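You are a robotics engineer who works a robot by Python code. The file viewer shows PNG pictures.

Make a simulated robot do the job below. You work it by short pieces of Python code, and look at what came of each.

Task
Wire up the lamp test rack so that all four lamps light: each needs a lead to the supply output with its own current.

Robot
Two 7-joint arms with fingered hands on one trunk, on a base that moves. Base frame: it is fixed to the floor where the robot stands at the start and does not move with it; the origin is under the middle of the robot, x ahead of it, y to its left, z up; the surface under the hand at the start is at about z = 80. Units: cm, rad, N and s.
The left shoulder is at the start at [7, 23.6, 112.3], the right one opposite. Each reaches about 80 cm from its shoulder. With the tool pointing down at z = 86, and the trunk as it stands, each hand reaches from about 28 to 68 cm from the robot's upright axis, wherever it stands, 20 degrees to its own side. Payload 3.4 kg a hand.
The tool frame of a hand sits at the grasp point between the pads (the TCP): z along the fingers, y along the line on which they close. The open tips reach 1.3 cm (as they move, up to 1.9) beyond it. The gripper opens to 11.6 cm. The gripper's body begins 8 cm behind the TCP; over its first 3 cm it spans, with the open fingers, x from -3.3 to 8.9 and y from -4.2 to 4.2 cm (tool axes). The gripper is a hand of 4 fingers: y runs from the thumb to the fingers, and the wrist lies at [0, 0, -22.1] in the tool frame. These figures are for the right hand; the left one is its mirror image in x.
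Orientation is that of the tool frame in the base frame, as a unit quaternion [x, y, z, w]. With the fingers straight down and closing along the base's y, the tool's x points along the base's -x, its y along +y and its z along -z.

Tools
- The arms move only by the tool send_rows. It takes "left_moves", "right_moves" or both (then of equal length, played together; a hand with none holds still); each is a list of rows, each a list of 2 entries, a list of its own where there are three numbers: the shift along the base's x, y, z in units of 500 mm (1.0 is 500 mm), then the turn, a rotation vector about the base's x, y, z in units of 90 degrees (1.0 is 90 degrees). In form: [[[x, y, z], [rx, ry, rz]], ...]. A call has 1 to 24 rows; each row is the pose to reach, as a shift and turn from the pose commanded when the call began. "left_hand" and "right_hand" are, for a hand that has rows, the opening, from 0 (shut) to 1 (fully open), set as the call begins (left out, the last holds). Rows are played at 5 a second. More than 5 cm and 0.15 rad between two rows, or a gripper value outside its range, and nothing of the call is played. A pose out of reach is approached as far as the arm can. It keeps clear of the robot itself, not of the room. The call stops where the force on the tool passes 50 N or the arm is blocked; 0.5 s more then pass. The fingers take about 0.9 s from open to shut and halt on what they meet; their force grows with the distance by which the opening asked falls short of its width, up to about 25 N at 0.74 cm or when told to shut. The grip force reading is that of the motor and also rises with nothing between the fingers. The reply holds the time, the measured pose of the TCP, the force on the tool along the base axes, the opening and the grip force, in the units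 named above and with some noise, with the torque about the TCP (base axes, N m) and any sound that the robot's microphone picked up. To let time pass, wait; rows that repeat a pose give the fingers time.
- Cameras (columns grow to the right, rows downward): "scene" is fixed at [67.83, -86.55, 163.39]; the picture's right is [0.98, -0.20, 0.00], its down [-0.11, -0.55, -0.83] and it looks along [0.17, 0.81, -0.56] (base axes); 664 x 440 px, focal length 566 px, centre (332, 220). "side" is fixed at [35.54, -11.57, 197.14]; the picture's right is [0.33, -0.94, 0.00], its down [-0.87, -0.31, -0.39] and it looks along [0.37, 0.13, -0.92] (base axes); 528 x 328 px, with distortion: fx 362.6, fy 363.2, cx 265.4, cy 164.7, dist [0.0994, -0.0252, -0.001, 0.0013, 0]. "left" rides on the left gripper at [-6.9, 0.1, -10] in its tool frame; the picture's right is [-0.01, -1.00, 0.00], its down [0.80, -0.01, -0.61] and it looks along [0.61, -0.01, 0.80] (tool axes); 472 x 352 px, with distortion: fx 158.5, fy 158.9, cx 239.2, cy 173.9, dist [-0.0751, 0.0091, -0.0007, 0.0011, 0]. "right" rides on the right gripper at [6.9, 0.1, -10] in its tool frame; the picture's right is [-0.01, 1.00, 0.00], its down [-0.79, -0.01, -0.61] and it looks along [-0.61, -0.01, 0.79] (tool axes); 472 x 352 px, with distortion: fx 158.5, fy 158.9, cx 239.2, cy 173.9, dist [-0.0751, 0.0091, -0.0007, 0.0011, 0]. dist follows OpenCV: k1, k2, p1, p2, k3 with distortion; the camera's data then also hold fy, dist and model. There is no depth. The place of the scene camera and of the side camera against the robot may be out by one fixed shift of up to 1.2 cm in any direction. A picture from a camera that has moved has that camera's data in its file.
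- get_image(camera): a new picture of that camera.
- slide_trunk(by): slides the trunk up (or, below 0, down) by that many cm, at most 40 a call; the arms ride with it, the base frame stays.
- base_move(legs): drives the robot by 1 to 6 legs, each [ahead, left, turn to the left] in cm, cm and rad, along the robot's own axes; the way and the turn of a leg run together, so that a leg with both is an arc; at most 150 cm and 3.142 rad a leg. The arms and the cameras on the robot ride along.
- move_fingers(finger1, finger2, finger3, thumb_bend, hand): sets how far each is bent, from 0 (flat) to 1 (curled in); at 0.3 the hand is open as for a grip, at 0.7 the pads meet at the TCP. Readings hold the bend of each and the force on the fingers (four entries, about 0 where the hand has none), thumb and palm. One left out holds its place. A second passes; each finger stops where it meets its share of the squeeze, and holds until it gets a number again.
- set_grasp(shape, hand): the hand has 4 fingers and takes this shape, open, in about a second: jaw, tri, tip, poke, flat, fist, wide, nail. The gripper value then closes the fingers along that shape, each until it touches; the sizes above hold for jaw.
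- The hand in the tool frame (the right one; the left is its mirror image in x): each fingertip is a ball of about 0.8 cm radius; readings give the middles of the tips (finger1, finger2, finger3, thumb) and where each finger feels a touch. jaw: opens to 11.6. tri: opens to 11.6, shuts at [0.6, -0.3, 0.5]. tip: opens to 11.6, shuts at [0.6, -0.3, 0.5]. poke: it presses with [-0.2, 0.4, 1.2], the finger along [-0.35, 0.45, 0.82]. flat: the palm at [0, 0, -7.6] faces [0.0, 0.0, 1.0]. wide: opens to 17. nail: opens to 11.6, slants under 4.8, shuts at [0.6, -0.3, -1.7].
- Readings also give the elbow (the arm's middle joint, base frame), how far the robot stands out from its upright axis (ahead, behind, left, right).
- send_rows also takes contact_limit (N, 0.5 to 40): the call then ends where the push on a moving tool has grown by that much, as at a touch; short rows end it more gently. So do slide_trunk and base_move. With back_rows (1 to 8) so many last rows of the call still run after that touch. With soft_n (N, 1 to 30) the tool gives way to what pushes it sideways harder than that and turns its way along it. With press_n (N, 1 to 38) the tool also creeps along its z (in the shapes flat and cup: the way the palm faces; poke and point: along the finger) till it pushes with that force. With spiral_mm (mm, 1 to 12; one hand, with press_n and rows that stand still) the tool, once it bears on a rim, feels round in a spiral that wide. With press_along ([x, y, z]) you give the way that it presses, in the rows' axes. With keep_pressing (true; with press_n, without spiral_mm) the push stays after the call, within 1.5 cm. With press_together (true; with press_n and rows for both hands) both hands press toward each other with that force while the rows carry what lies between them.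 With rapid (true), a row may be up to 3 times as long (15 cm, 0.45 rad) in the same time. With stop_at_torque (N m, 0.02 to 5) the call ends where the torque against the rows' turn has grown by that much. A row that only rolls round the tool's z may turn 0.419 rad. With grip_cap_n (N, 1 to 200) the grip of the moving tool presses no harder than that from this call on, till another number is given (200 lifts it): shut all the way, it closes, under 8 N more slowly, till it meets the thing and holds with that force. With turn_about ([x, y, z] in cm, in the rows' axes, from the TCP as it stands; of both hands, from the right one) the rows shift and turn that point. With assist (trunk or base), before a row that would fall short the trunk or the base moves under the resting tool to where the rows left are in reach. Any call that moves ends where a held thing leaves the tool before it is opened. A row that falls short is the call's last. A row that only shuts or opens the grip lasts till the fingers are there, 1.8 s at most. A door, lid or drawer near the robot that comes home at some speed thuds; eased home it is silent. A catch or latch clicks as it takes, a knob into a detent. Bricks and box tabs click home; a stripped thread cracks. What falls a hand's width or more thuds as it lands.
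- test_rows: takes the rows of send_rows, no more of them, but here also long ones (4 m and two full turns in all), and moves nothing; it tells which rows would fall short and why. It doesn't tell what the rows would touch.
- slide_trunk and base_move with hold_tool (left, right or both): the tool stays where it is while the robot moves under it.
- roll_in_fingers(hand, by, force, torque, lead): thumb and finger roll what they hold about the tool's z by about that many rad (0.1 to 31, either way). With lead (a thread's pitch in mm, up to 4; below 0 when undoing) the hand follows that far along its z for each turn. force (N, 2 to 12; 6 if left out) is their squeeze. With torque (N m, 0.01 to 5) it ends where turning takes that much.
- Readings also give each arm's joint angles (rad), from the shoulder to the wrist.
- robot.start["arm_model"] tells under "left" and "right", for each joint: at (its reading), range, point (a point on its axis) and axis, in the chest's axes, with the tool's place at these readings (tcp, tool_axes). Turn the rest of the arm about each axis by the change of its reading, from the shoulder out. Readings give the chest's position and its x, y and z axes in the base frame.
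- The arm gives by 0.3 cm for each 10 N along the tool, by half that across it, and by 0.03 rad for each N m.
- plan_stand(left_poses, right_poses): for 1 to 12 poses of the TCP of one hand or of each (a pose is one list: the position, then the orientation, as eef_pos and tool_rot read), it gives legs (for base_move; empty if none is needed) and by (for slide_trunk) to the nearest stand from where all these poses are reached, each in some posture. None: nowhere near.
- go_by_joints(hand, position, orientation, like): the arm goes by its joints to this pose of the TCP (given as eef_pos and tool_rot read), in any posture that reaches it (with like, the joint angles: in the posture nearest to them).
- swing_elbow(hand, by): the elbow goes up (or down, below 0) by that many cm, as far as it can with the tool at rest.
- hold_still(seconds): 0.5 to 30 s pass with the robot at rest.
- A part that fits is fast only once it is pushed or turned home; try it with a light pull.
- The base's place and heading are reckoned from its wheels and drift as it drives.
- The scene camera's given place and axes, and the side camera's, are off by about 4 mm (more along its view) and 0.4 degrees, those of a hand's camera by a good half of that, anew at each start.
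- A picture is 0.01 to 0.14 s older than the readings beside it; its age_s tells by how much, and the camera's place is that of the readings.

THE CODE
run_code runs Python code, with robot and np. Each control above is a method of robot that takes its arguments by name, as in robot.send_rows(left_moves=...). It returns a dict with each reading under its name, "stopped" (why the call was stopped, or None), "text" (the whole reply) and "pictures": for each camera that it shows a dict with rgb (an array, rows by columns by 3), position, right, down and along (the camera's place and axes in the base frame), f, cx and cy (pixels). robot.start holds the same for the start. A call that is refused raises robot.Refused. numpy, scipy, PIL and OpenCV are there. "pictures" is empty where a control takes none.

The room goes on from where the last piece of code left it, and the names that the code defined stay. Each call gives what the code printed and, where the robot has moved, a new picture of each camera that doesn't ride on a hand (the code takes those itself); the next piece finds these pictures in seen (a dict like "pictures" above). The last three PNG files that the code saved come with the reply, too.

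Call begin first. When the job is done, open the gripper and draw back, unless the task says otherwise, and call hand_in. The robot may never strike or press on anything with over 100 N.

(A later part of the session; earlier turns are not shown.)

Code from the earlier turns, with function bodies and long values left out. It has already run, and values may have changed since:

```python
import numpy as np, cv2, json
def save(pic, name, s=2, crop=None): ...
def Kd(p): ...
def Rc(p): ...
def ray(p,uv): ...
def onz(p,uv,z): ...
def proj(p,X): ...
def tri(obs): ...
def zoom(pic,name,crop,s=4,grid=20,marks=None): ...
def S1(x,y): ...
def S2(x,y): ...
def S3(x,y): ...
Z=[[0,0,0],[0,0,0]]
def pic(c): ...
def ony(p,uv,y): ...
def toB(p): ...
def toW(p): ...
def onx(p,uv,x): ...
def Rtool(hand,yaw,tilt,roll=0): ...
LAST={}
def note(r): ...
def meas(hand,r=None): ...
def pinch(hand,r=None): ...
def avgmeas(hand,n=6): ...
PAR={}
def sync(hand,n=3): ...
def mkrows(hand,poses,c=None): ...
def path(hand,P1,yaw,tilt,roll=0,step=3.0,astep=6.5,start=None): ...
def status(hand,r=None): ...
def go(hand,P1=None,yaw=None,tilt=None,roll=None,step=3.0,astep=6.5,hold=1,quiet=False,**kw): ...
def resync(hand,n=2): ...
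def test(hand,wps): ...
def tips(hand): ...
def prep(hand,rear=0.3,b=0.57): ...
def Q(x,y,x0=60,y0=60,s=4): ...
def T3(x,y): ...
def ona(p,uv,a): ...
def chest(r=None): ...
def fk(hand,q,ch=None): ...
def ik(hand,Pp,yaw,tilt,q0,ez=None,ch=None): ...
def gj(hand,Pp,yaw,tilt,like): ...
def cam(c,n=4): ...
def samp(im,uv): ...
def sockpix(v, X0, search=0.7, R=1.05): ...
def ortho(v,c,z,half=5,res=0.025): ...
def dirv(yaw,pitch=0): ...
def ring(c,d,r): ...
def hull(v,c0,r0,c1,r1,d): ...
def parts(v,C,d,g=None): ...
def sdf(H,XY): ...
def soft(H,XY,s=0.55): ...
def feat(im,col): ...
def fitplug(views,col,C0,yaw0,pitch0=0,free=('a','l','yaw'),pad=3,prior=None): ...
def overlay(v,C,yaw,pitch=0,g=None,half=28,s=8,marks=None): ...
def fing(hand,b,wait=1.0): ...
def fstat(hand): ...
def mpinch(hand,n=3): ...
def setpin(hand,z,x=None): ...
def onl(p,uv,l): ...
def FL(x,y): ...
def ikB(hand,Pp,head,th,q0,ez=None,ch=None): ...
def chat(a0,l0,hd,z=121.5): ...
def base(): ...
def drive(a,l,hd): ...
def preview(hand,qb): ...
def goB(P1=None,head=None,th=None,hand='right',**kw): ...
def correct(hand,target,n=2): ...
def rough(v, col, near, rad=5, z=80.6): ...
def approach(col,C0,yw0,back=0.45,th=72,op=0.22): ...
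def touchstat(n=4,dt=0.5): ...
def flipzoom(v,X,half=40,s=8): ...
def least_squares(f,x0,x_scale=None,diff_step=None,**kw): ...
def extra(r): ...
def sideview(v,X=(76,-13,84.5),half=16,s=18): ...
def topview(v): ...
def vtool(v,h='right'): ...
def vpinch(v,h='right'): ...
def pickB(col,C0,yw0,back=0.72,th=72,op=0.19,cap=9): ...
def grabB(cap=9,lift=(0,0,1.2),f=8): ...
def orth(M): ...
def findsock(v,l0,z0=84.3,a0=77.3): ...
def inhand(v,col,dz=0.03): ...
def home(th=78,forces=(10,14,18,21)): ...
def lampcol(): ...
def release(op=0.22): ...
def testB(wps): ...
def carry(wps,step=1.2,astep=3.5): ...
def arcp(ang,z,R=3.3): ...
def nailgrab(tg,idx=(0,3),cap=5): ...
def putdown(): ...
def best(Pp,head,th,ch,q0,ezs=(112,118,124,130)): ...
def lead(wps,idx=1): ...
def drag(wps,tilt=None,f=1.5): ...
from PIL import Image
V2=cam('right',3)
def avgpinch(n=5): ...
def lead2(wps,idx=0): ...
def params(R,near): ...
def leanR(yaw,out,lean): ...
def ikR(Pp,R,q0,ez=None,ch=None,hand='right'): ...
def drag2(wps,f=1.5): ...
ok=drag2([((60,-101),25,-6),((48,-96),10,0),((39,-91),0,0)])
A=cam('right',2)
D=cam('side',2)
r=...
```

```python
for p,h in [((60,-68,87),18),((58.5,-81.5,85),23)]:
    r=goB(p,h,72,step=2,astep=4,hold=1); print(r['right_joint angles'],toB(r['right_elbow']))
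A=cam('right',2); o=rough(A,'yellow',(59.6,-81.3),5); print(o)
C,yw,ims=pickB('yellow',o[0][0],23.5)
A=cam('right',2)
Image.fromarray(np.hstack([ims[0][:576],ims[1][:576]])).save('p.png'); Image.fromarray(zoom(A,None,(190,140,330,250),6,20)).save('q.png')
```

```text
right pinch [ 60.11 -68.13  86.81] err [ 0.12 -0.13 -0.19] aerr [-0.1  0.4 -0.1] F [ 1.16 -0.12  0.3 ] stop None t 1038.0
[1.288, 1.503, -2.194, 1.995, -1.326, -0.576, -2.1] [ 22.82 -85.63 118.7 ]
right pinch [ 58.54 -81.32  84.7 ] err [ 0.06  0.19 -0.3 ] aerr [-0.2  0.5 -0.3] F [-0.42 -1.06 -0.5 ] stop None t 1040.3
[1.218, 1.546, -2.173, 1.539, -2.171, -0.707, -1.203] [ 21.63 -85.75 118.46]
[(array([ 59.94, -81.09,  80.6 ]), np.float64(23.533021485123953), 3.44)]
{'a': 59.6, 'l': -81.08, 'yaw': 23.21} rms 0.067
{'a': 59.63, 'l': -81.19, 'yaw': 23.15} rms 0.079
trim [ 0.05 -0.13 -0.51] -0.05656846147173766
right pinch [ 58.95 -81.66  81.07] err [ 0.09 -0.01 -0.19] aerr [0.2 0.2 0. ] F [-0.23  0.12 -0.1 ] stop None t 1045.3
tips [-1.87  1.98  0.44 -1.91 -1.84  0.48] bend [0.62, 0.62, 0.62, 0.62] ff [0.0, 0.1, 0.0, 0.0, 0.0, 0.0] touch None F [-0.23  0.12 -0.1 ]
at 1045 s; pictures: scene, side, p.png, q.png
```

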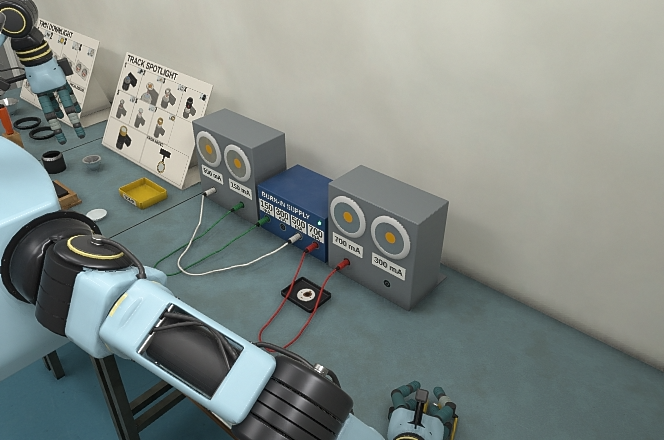

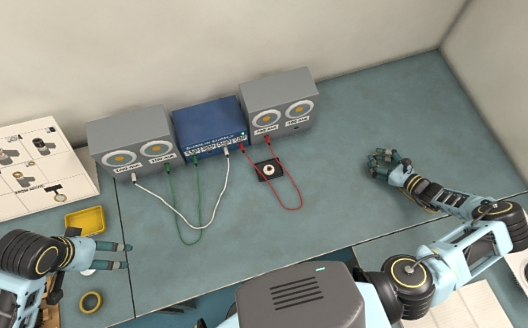

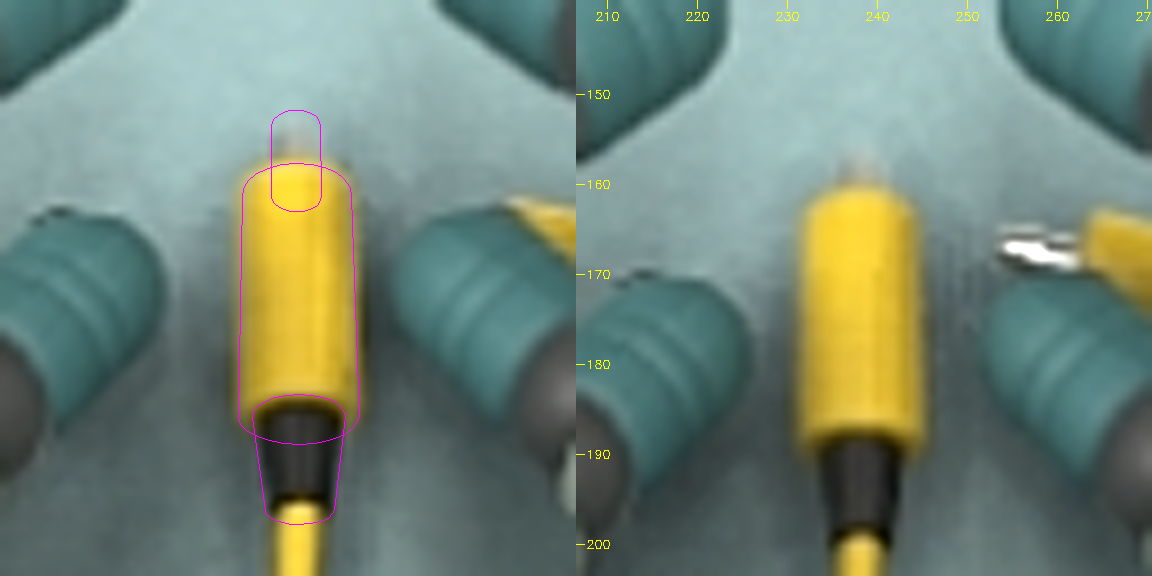

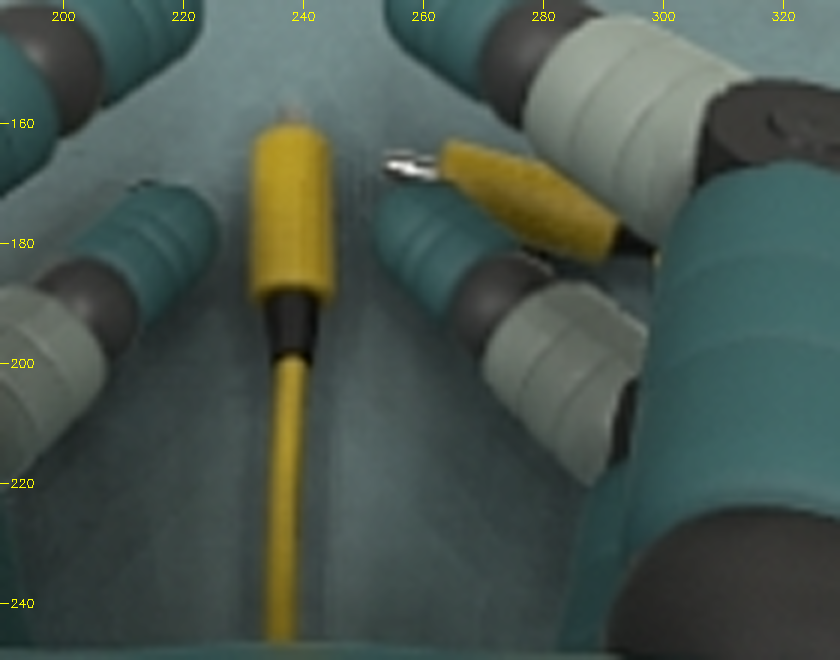

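```python
ok=grabB(); print(ok)
A=cam('right',2); Image.fromarray(zoom(A,None,(190,140,330,250),6,20)).save('q.png'); inhand(A,'yellow')
```

```text
[ 58.91 -81.61  80.69] []
tips [-1.87  1.98  0.44 -1.91 -1.84  0.48] bend [0.62, 0.62, 0.62, 0.62] ff [0.0, 5.7, 2.4, 0.0, 0.0, 0.0] touch [None, [-2.24, 1.96, 1.28], [-2.41, -1.99, 1.22], None] F [ 0.13 -0.42  4.44]
[ 58.79 -81.69  80.8 ] []
tips [-1.94  1.41  0.49 -1.86 -0.81  0.37] bend [0.71, 0.65, 0.69, 0.72] ff [0.1, 13.7, 8.5, 0.0, 0.0, 0.0] touch [None, [-2.15, 1.3, 0.95], [-1.96, -0.55, 0.55], None] F [ 0.66 -1.97  7.78]
right pinch [ 58.99 -81.56  81.98] err [ 0.21  0.13 -0.31] aerr [0.1 0.4 0.1] F [-0.13 -0.24 -0.06] stop None t 1050.9
t 1052.4 touch [-1.91  0.88  0.53 -1.88 -0.39  0.48] tips [-1.92  1.42  0.55 -1.86 -0.81  0.37] f [8.6  8.53]
True
{'a': 59.68, 'l': -81.47, 'yaw': 23.1} rms 0.127
pinch [ 58.93 -81.6   81.78] C-pinch [0.76 0.14 0.03] yaw-hd -0.1 tip [ 61.84 -80.55  81.81]
at 1053 s; pictures: scene, side, q.png
```

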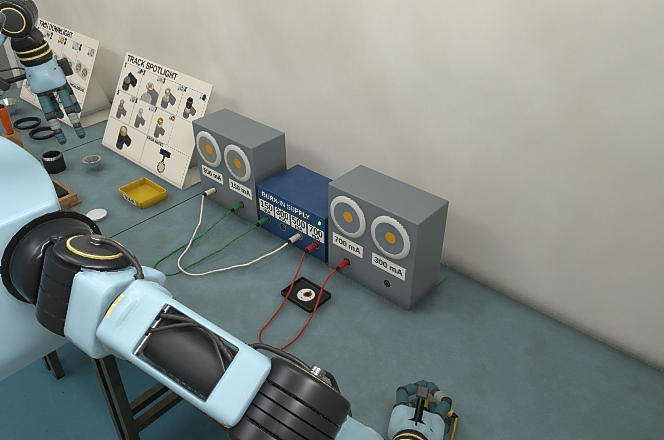

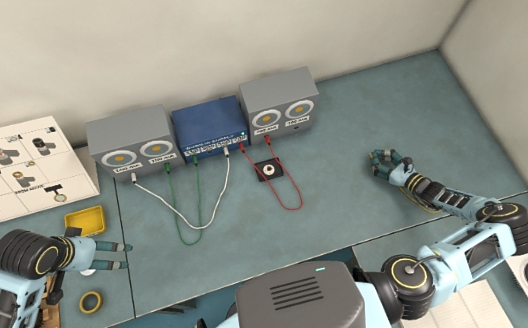

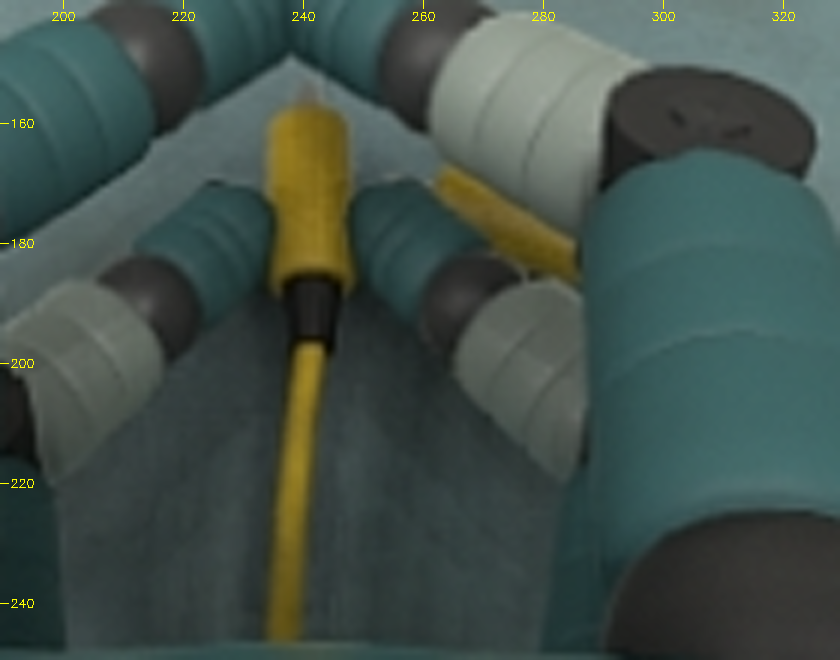

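```python
ok=carry([((58.5,-77,85),23),((58,-62,86.5),22),((58,-44,87),14)]); print(ok)
A=cam('right',1); save(A,'a.png',2)
```

```text
(58.5, -77, 85) 23 touch [[-1.96, 0.92, 0.51], [-1.92, -0.4, 0.48]] F [-0.18 -0.74 -1.5 ] q [1.171, 1.56, -2.124, 1.686, -2.039, -0.644, -1.393]
(58, -62, 86.5) 22 touch [[-1.89, 0.93, 0.47], [-1.93, -0.42, 0.53]] F [ 1.02  0.36 -0.9 ] q [1.096, 1.436, -2.058, 2.091, -1.229, -0.641, -2.293]
(58, -44, 87) 14 touch [[-1.9, 0.93, 0.52], [-1.92, -0.38, 0.44]] F [ 0.52 -0.64  0.7 ] q [0.993, 0.808, -1.957, 2.162, -0.606, -1.265, -2.854]
True
at 1062 s; pictures: scene, side, a.png
```

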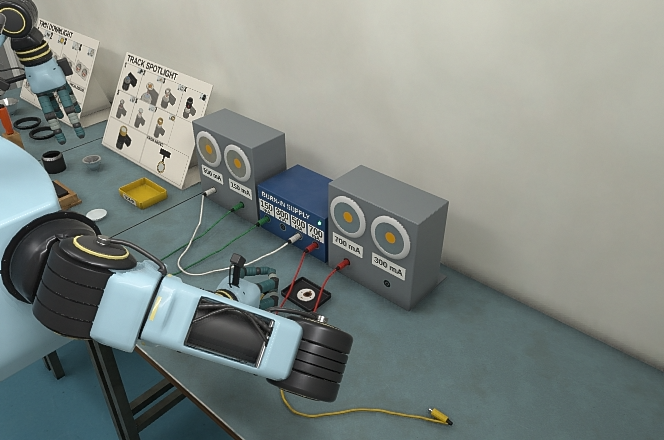

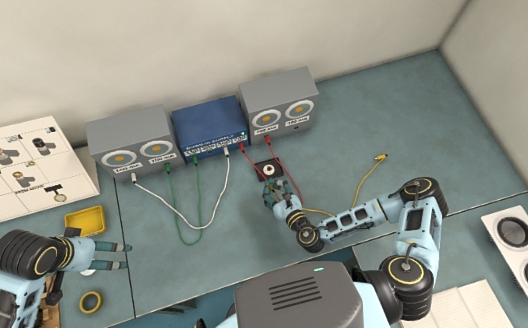

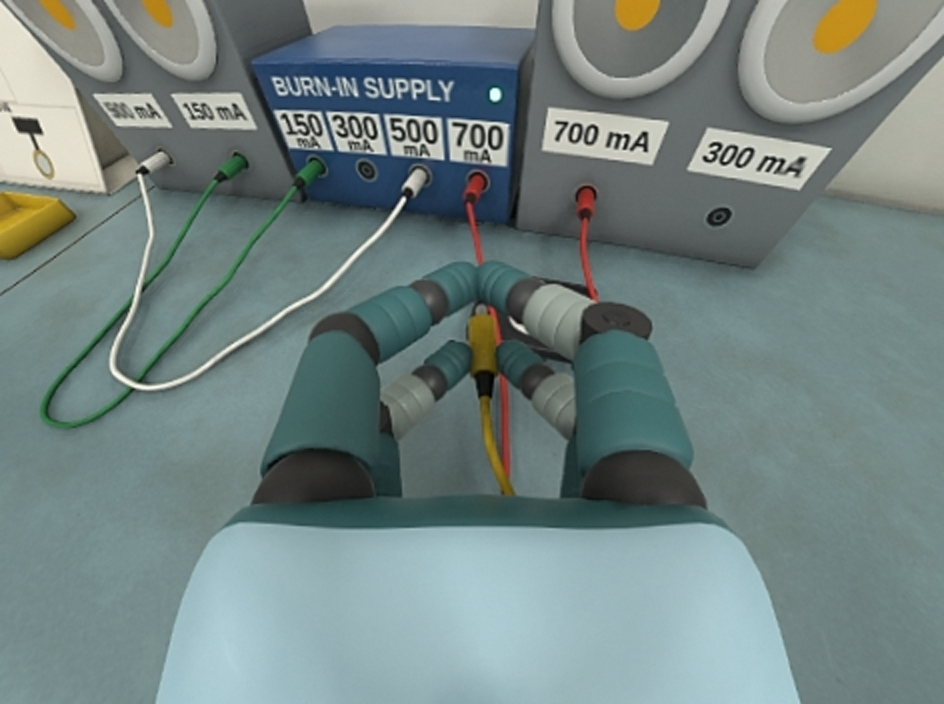

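```python
ok=carry([((60,-34,86),6),((63,-28.5,85.5),0),((68.8,-28.0,84.65),0)]); print(ok)
if ok:
    V0=cam('right',3); X,s=findsock(V0,-28.0,84.45,77.3); C,yw,tip=inhand(V0,'yellow'); save(V0,'a.png',2); Image.fromarray(zoom(V0,None,(190,95,290,205),7,10)).save('p.png')
```

```text
(60, -34, 86) 6 touch [[-1.85, 0.94, 0.5], [-1.87, -0.39, 0.54]] F [-0.12 -0.16 -0.2 ] q [1.004, 0.309, -1.934, 1.834, -0.374, -1.538, -2.834]
(63, -28.5, 85.5) 0 touch [[-1.88, 0.92, 0.53], [-1.89, -0.48, 0.46]] F [-1.02  0.14 -1.  ] q [1.002, 0.03, -1.888, 1.503, -0.248, -1.559, -2.815]
(68.8, -28.0, 84.65) 0 touch [[-1.86, 0.93, 0.47], [-1.87, -0.37, 0.51]] F [-0.28  0.46 -0.3 ] q [1.021, -0.028, -1.857, 1.26, -0.22, -1.363, -2.806]
True
socket [240.03 118.9 ] [ 77.3  -28.21  84.35] 0.04
{'a': 69.5, 'l': -28.28, 'yaw': 1.29} rms 0.159
pinch [ 68.74 -28.08  84.33] C-pinch [ 0.76 -0.2   0.03] yaw-hd 1.3 tip [ 71.85 -28.23  84.36]
at 1069 s; pictures: scene, side, a.png, p.png
```

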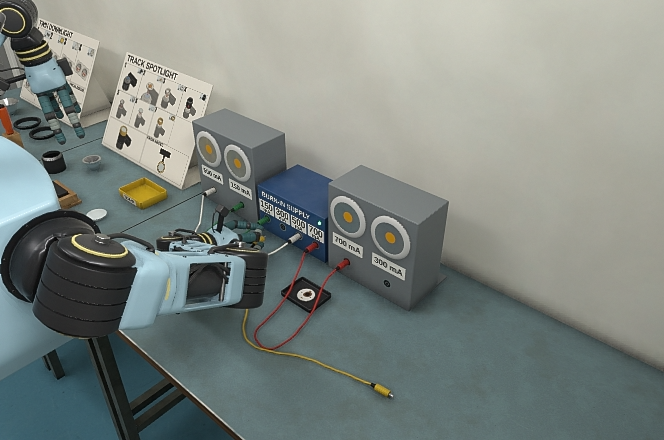

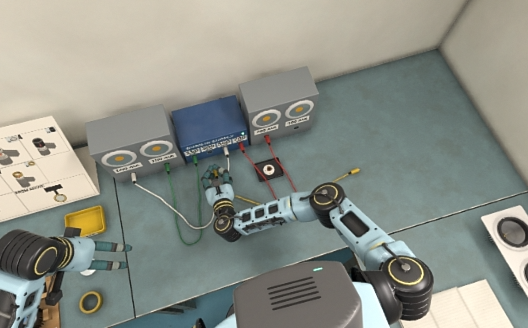

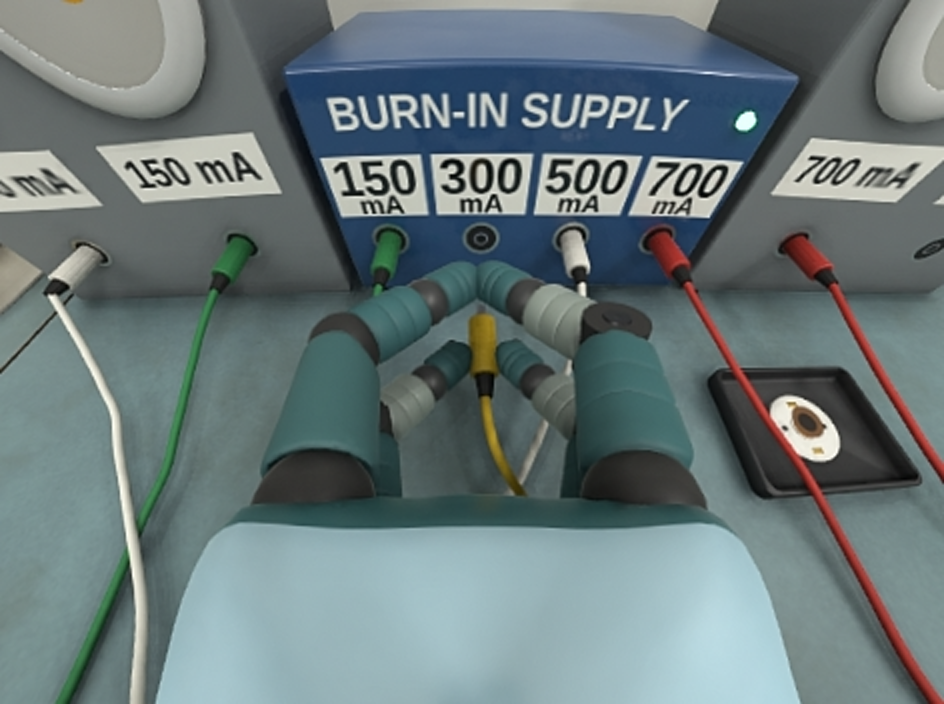

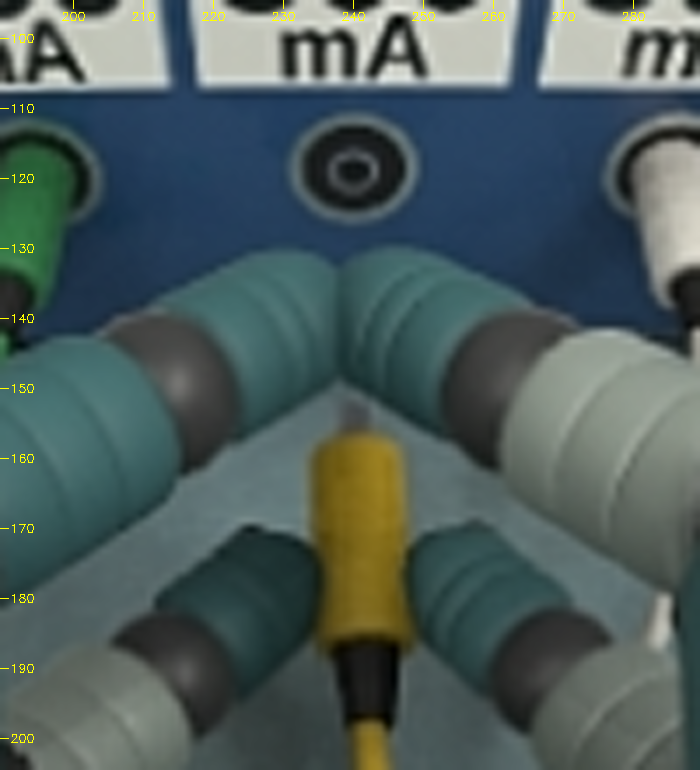

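```python
goB(PAR['right'][0]+[4.75,0.05,0.02],-1.0,72,step=0.6,hold=3)
V3=cam('right',3); inhand(V3,'yellow'); Image.fromarray(topview(V3)).save('p.png')
```

```text
right pinch [ 73.7  -28.02  84.59] err [ 0.15 -0.06 -0.08] aerr [-0.3 -0.  -0.1] F [ 0.19 -0.09 -0.03] stop None t 1071.2
{'a': 74.31, 'l': -28.29, 'yaw': 0.22} rms 0.153
pinch [ 73.6  -28.07  84.43] C-pinch [ 0.71 -0.22  0.03] yaw-hd 1.4 tip [ 76.66 -28.28  84.46]
at 1071 s; pictures: scene, side, p.png
```

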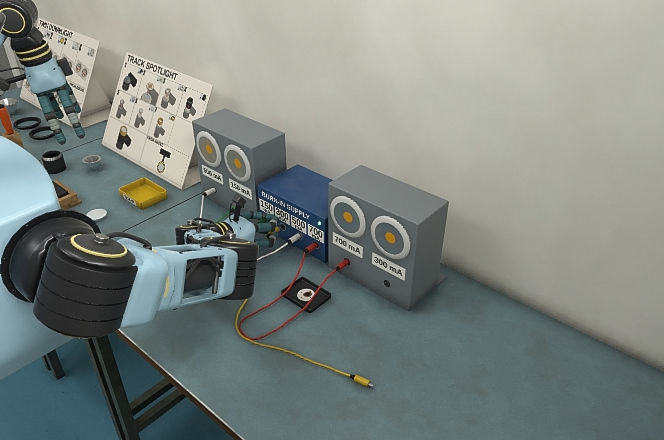

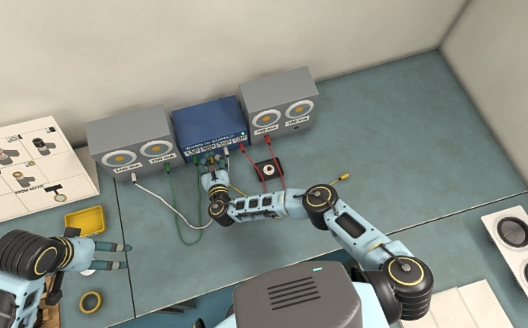

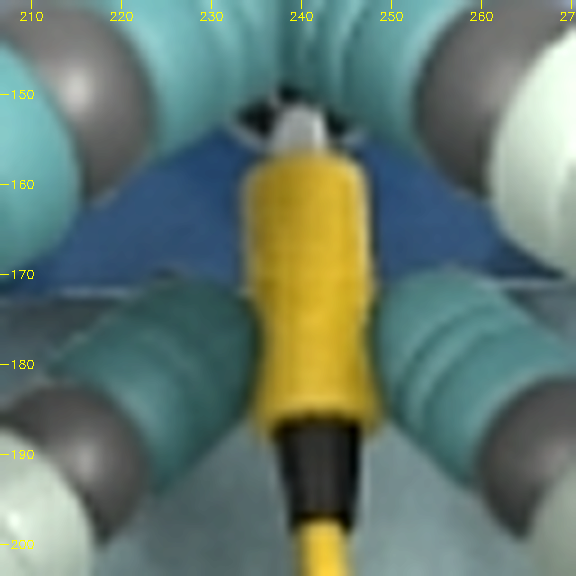

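```python
def pitchfit(v,col):
    m=vpinch(v); p,R=vtool(v); hv=np.cross(R[:,1],[0,0,1.]); hd=np.degrees(np.arctan2(-hv[1],-hv[0]))
    C,yw,pt,q=fitplug([v],col,m+dirv(hd)*0.65+[0,0,0.03],hd+0.01,0.01,free=('a','l','yaw','pitch'))
    return pt
print(pitchfit(A,'yellow'),pitchfit(V0,'yellow'),pitchfit(V3,'yellow'),pitchfit(V2,'red'))
```

```text
{'a': 58.8, 'l': -43.92, 'yaw': 14.18, 'pitch': 15.35} rms 0.182
{'a': 69.58, 'l': -28.28, 'yaw': 1.66, 'pitch': 9.32} rms 0.113
{'a': 74.4, 'l': -28.29, 'yaw': 0.54, 'pitch': 8.64} rms 0.114
{'a': 73.87, 'l': -48.61, 'yaw': 0.34, 'pitch': 5.53} rms 0.143
15.350015681677663 9.319472977069093 8.639532703011792 5.534772611477807
at 1071 s; pictures: none, as the robot has not moved
```

```python
goB(PAR['right'][0]+[0.1,0.05,-0.14],step=0.2,hold=2)
r=goB(PAR['right'][0]+[1.2,0,0],step=0.1,hold=2,contact_limit=5); fstat('right')
V4=cam('right',2); inhand(V4,'yellow'); Image.fromarray(topview(V4)).save('p.png')
```

```text
right pinch [ 73.6  -28.    84.33] err [-0.04 -0.09 -0.2 ] aerr [-0.3  0.1 -0.3] F [-0.09 -0.1  -0.8 ] stop None t 1071.9
right pinch [ 74.56 -27.93  84.28] err [-0.29 -0.02 -0.25] aerr [-0.4  0.2 -0.3] F [-6.63 -1.39 -0.96] stop stopped in row 15 (right hand): the force on the tool changed by as much as was asked; the commanded pose now lies on the row's line, as far along as the tool got t 1075.5
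['time_s: 1075.5', "right joints allow a turn about the tool's z of: [3.665, -0.524]", "stopped in row 15 (right hand): the force on the tool changed by as much as was asked; the commanded pose now lies on the row's line, as far along as the tool got"]
tips [-1.92  1.42  0.55 -1.92 -1.01  0.46] bend [0.71, 0.66, 0.69, 0.72] ff [0.0, 10.3, 9.1, 0.0, 0.0, 0.1] touch [None, [-1.96, 0.91, 0.49], [-1.9, -0.42, 0.39], None] F [-2.11 -1.34 -0.16]
{'a': 75.18, 'l': -28.14, 'yaw': -2.94} rms 0.155
pinch [ 74.5  -27.91  84.14] C-pinch [ 0.68 -0.23  0.03] yaw-hd -1.7 tip [ 77.53 -28.26  84.17]
at 1076 s; pictures: scene, side, p.png
```

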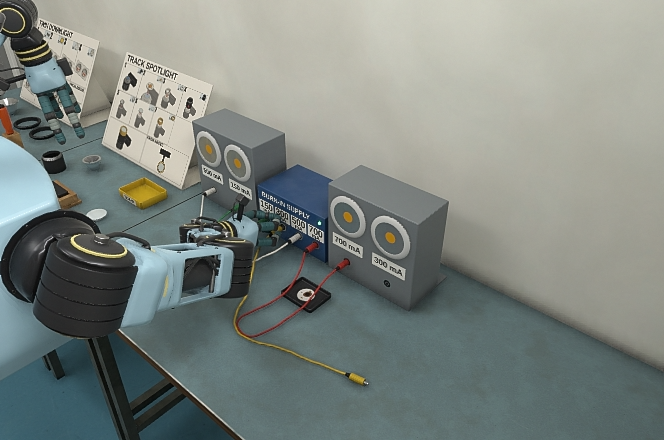

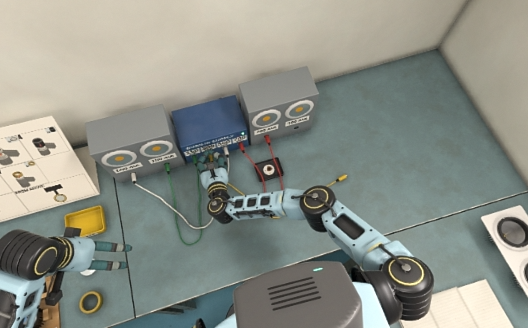

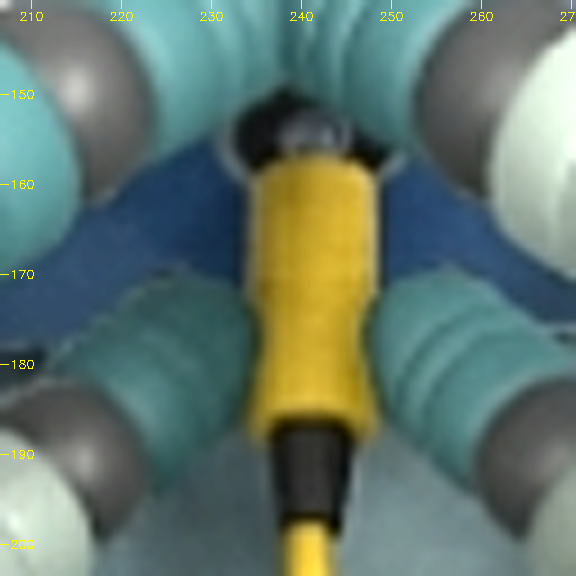

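```python
goB(PAR['right'][0]+[0.08,-0.12,0.25],step=0.1,hold=2); fstat('right')
sn=home(th=78); print(sn)
V5=cam('right',2); Image.fromarray(topview(V5)).save('p.png')
```

```text
right pinch [ 74.45 -27.92  84.6 ] err [-0.18  0.15  0.07] aerr [-0.2 -0.   0.1] F [-3.59 -0.08 -0.76] stop None t 1077.5
tips [-1.92  1.42  0.55 -1.92 -1.01  0.46] bend [0.71, 0.66, 0.69, 0.72] ff [0.1, 9.8, 9.7, 0.0, 0.0, 0.1] touch [None, [-1.86, 0.9, 0.55], [-1.93, -0.46, 0.48], None] F [-3.59 -0.08 -0.76]
right pinch [ 74.61 -27.94  84.55] err [-0.1   0.12  0.02] aerr [-0.   0.7  0.3] F [-4.12 -0.15 -1.3 ] stop None t 1079.0
tips [-1.92  1.42  0.55 -1.92 -1.01  0.46] bend [0.71, 0.66, 0.69, 0.72] ff [0.0, 10.2, 9.7, 0.0, 0.1, 0.0] touch [None, [-1.91, 0.93, 0.47], [-1.91, -0.48, 0.48], None] F [-4.12 -0.15 -1.3 ]
10 [ 74.71 -28.08  84.61] []
tips [-1.92  1.42  0.55 -1.92 -1.01  0.46] bend [0.71, 0.66, 0.69, 0.72] ff [0.1, 11.5, 10.7, 0.0, 0.1, 0.0] touch [None, [-1.92, 0.88, 0.46], [-1.91, -0.34, 0.42], None] F [-7.44 -0.63 -1.26]
14 [ 75.29 -27.92  84.59] ['heard: snap']
tips [-1.81  1.37  0.38 -1.86 -1.02  0.33] bend [0.71, 0.66, 0.69, 0.72] ff [0.0, 12.0, 10.4, 0.1, 0.0, 0.0] touch [None, [-1.95, 0.86, 0.48], [-1.92, -0.36, 0.51], None] F [-10.79  -0.76  -0.73]
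True
at 1084 s; pictures: scene, side, p.png
```

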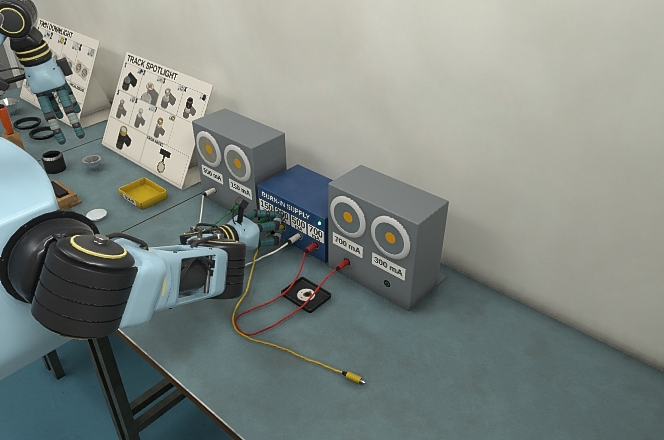

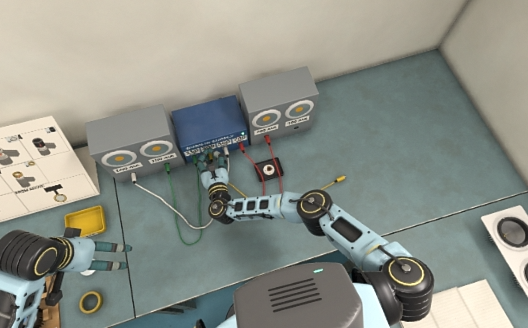

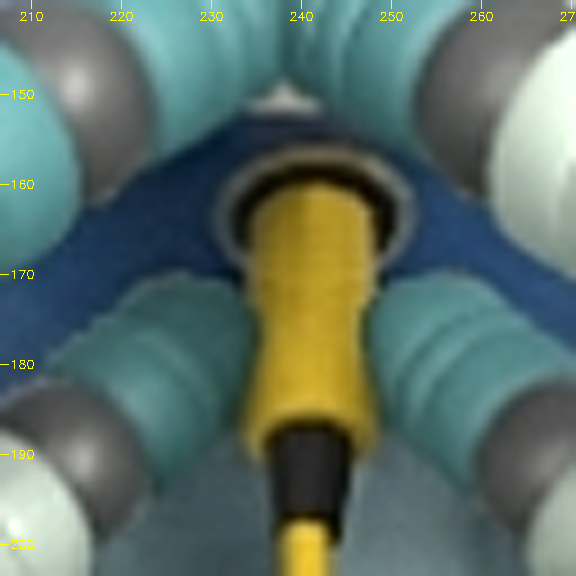

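```python
release(op=0.2)
goB(PAR['right'][0]+[-3,0,5],step=1.2,hold=0,quiet=True)
r=goB((62,-45,92),0,72,hold=0,quiet=True); print(r['right_joint angles'])
r=go('right',(58,-55,94),150,-48,0,hold=1); print(r['right_joint angles'])
A=cam('right',2); save(A,'a.png',2); D=cam('side',2); S=cam('scene',2)
print(rough(A,'yellow',(58,-68),8))
Image.fromarray(np.hstack([ortho(D,(60,-50),80.3,26,0.08),ortho(A,(60,-50),80.3,26,0.08)])).save('o.png')
```

```text
unload [-4.59 -0.66 -0.75] []
right pinch [ 73.13 -28.24  85.57] err [-0.07 -0.26 -0.16] aerr [ 0.2 -0.4  0.1] F [-0.88 -0.12  0.26] stop None t 1090.0
[1.358, 0.593, -2.101, 2.155, -0.197, -1.587, -2.7]
right pinch [ 58.01 -54.66  94.03] err [0.02 0.35 0.02] aerr [-0.2  0.3 -0.1] F [ 0.42 -0.44 -0.3 ] stop None t 1096.7
[1.429, 0.798, -1.806, 2.276, 0.532, -1.782, -2.677]
[]
at 1097 s; pictures: scene, side, a.png, o.png
```

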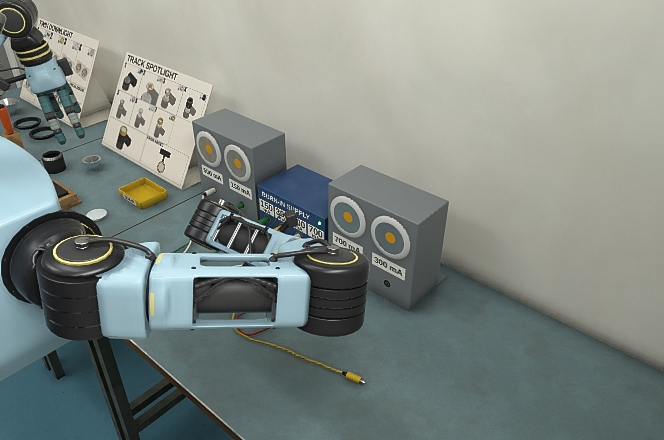

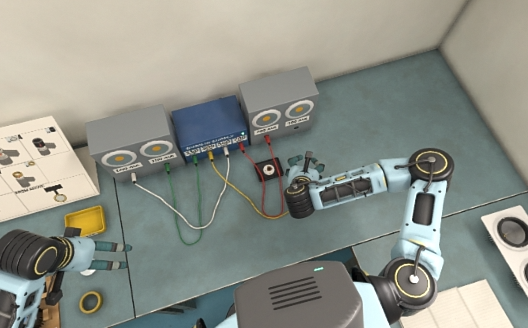

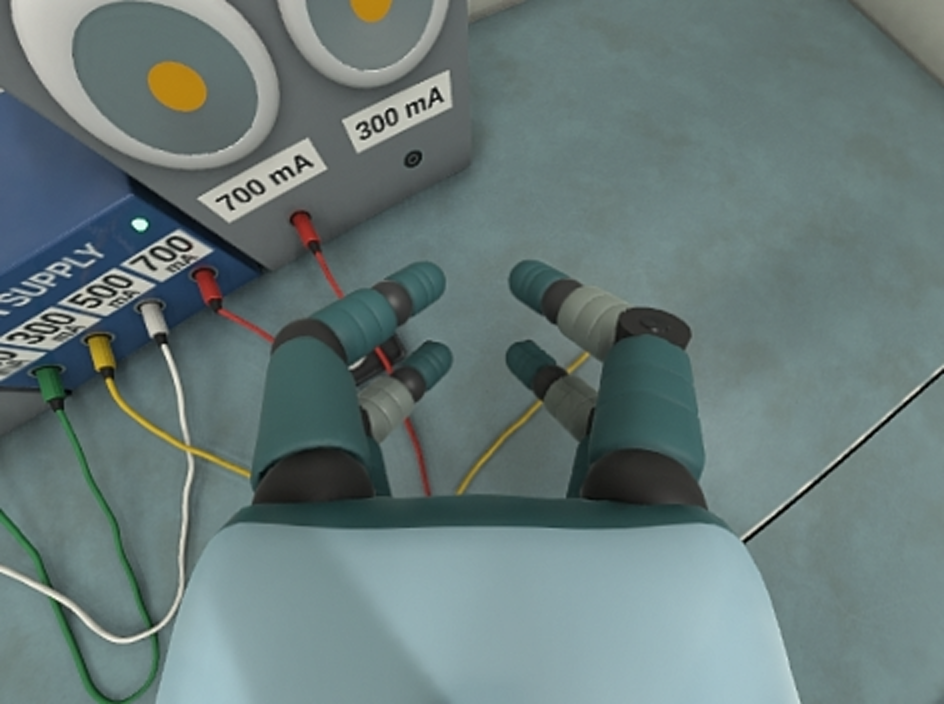

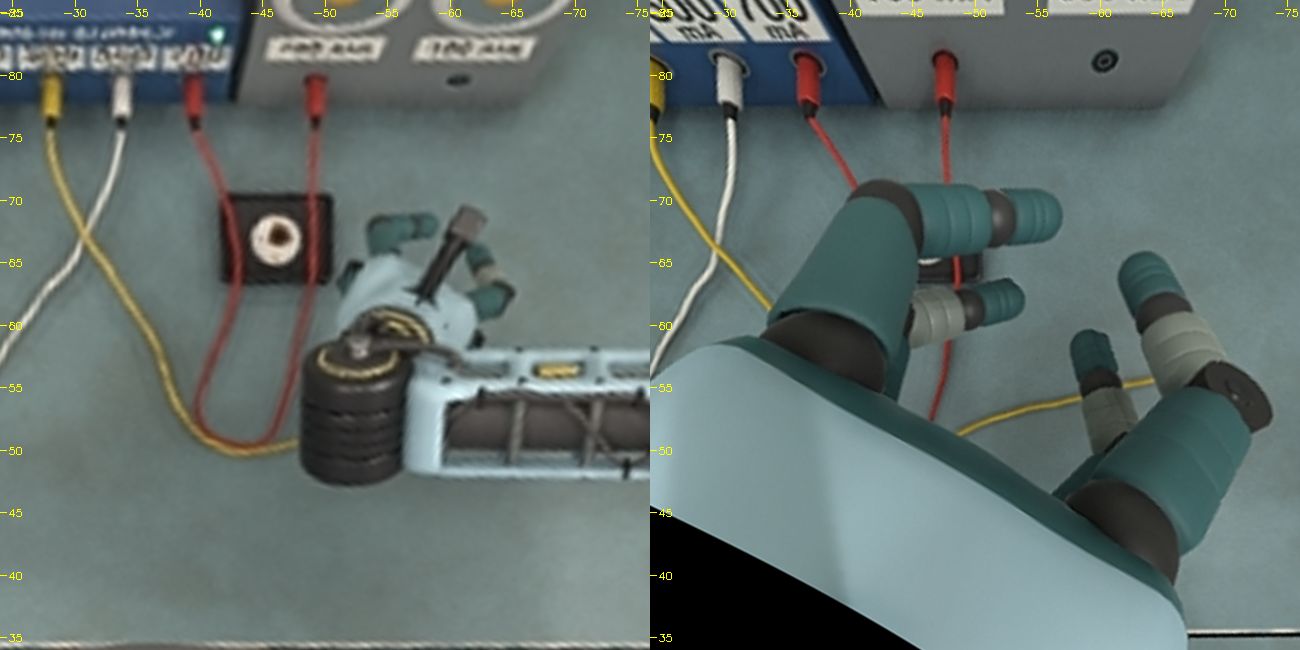

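```python
r=go('right',(56,-62,94),100,-15,0,hold=0,quiet=True)
note(robot.set_grasp(shape='nail',hand='right')); note(robot.send_rows(right_moves=[Z]*5,right_hand=0.2))
resync('right'); setpin('right',-1.7,-1.9)
r=go('right',(56,-66,91),10,-10,0,astep=8,hold=0,quiet=True)
r=go('right',(56.3,-68,86),-78,-18,0,astep=8,hold=2); print(r['right_joint angles'],toB(r['right_elbow']))
A=cam('right',2); save(A,'a.png',2); o=rough(A,'yellow',(56.3,-68),6); print(o)
```

```text
right pinch [ 56.38 -68.16  85.88] err [ 0.09 -0.16 -0.13] aerr [-0.2 -0.  -0. ] F [-0.21 -0.32 -0.33] stop None t 1110.8
[1.049, 1.213, -1.395, 1.682, 1.674, -1.211, 0.175] [ 30.25 -83.56 115.6 ]
[(array([ 56.  , -68.25,  80.6 ]), np.float64(101.1021870396488), 3.2325000000000004)]
at 1111 s; pictures: scene, side, a.png
```

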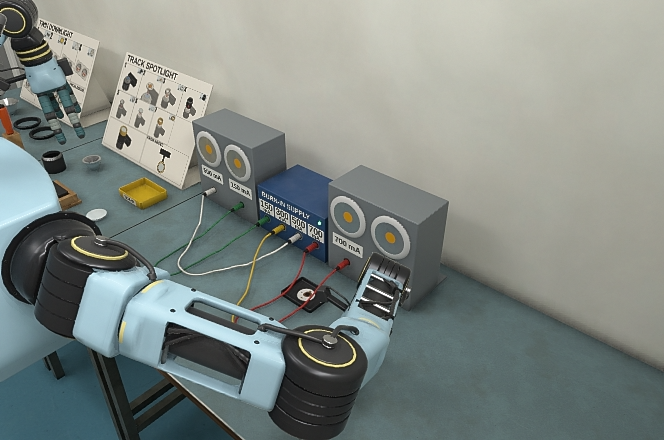

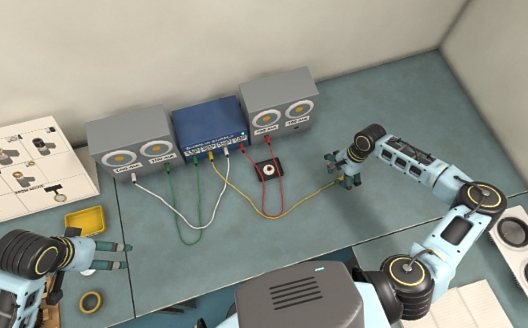

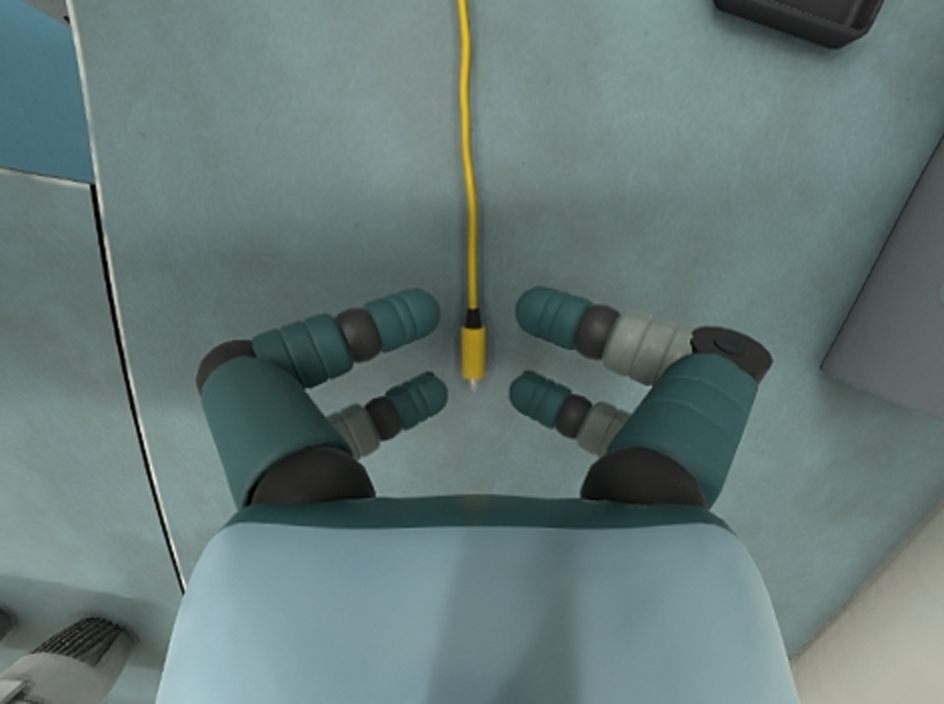

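```python
C,yw,pt,q=fitplug([A],'yellow',(56.0,-68.25,80.55),-79)
tg=C-dirv(yw)*0.2; tg[2]=83.0
go('right',PAR['right'][0]+tg-vpinch(A),yw,-18,0,step=1,hold=3)
A=cam('right',2); C,yw2,pt,q=fitplug([A],'yellow',C,yw)
tg=C-dirv(yw)*0.2; tg[2]=81.45
go('right',PAR['right'][0]+tg-vpinch(A),step=0.5,hold=2); print(LAST['r']['right_finger forces'])
r=note(robot.send_rows(right_moves=[Z]*7,press_n=4,press_along=[0,0,-1])); print(pinch('right'),r['right_finger forces'],r.get('right_touch'))
r=note(robot.send_rows(right_moves=[Z]*5,right_hand=0.0,grip_cap_n=5,press_n=4,press_along=[0,0,-1])); print(pinch('right'),tips('right').ravel(),r['right_finger forces'],r.get('right_touch'))
resync('right',1)
r=go('right',PAR['right'][0]+[0,0,1.0],step=0.5,hold=2); print(r['right_finger forces'],r.get('right_touch'))
A=cam('right',2); Image.fromarray(zoom(A,None,(180,120,300,240),6,20)).save('q.png')
```

```text
{'a': 55.97, 'l': -68.09, 'yaw': -78.83} rms 0.068
right pinch [ 56.09 -67.83  83.06] err [ 0.18 -0.05 -0.23] aerr [-0.2  0.3 -0.2] F [ 0.23 -0.35 -0.07] stop None t 1112.1
{'a': 55.92, 'l': -68.1, 'yaw': -78.75} rms 0.071
right pinch [ 55.99 -67.76  81.7 ] err [0.11 0.02 0.  ] aerr [-0.2  0.3 -0.2] F [ 0.5   0.21 -0.11] stop None t 1113.4
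[0.0, 0.0, 0.1, 0.1, 0.0, 0.0]
[ 55.93 -67.8   80.78] [0.0, 2.7, 1.2, 0.0, 0.1, 0.0] [None, [-2.34, 1.71, -0.92], [-2.36, -1.82, -0.8], None]
[ 55.87 -67.79  80.76] [ 1.87  0.77 -1.7  -1.91  1.16 -1.88 -1.86 -1.15 -1.91  1.77 -0.52 -1.8 ] [0.0, 5.2, 5.1, 0.0, 0.0, 0.0] [None, [-2.01, 0.72, -1.42], [-2.0, -0.69, -1.5], None]
right pinch [ 55.93 -67.82  81.63] err [ 0.05 -0.03 -0.12] aerr [0.2 0.1 0. ] F [ 0.04  0.16 -0.22] stop None t 1118.9
[0.0, 3.0, 2.8, 0.0, 0.0, 0.0] [None, [-1.93, 0.58, -1.52], [-1.85, -0.55, -1.63], None]
at 1119 s; pictures: scene, side, q.png
```

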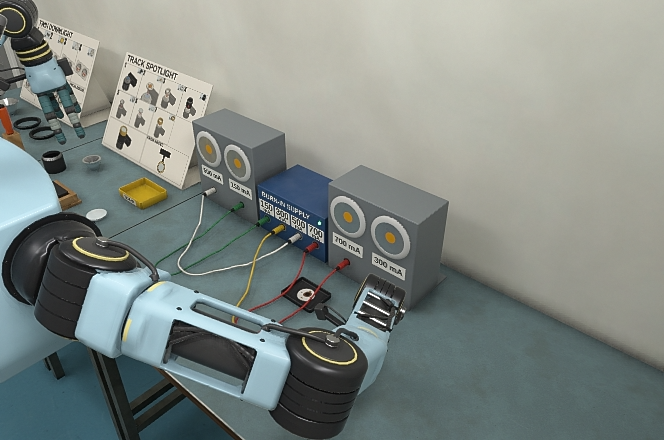

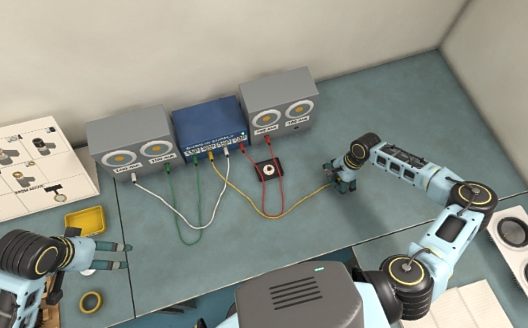

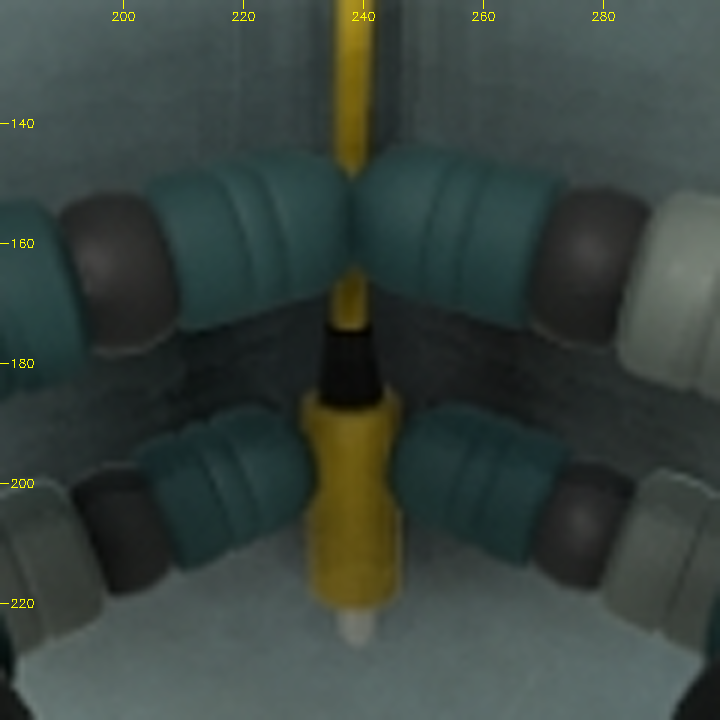

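```python
ok=lead2([((57.5,-67,82.2),-45,-18),((59,-65,82.2),-8,-18)],idx=1); print(ok)
if ok: putdown()
A=cam('right',2); save(A,'a.png',2); print(rough(A,'yellow',(59,-65),5))
```

```text
(57.5, -67, 82.2) -45 -18 [None, [-1.93, 0.6, -1.56], [-1.9, -0.6, -1.74], None] [ 0.44 -0.08  1.1 ] [1.08, 1.028, -1.487, 1.475, 1.656, -1.319, -0.396]
(59, -65, 82.2) -8 -18 [None, [-1.88, 0.53, -1.61], [-1.94, -0.62, -1.68], None] [ 0.52 -0.64 -0.4 ] [1.129, 0.869, -1.513, 1.37, 1.543, -1.491, -0.937]
True
right pinch [ 59.06 -65.06  80.94] err [ 0.05 -0.05  0.06] aerr [ 0.3  0.4 -0.2] F [0.  0.  2.7] stop stopped in row 9 (right hand): the force on the tool changed by as much as was asked; the commanded pose now lies on the row's line, as far along as the tool got t 1126.5
['time_s: 1126.5', "right joints allow a turn about the tool's z of: [3.84, -1.92]", "stopped in row 9 (right hand): the force on the tool changed by as much as was asked; the commanded pose now lies on the row's line, as far along as the tool got"]
right pinch [ 59.07 -65.    84.  ] err [0.01 0.06 0.06] aerr [ 0. -0.  0.] F [-0.17  0.15  0.15] stop None t 1130.4
[(array([ 59.4 , -65.22,  80.6 ]), np.float64(127.38697177109533), 2.705)]
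at 1130 s; pictures: scene, side, a.png
```

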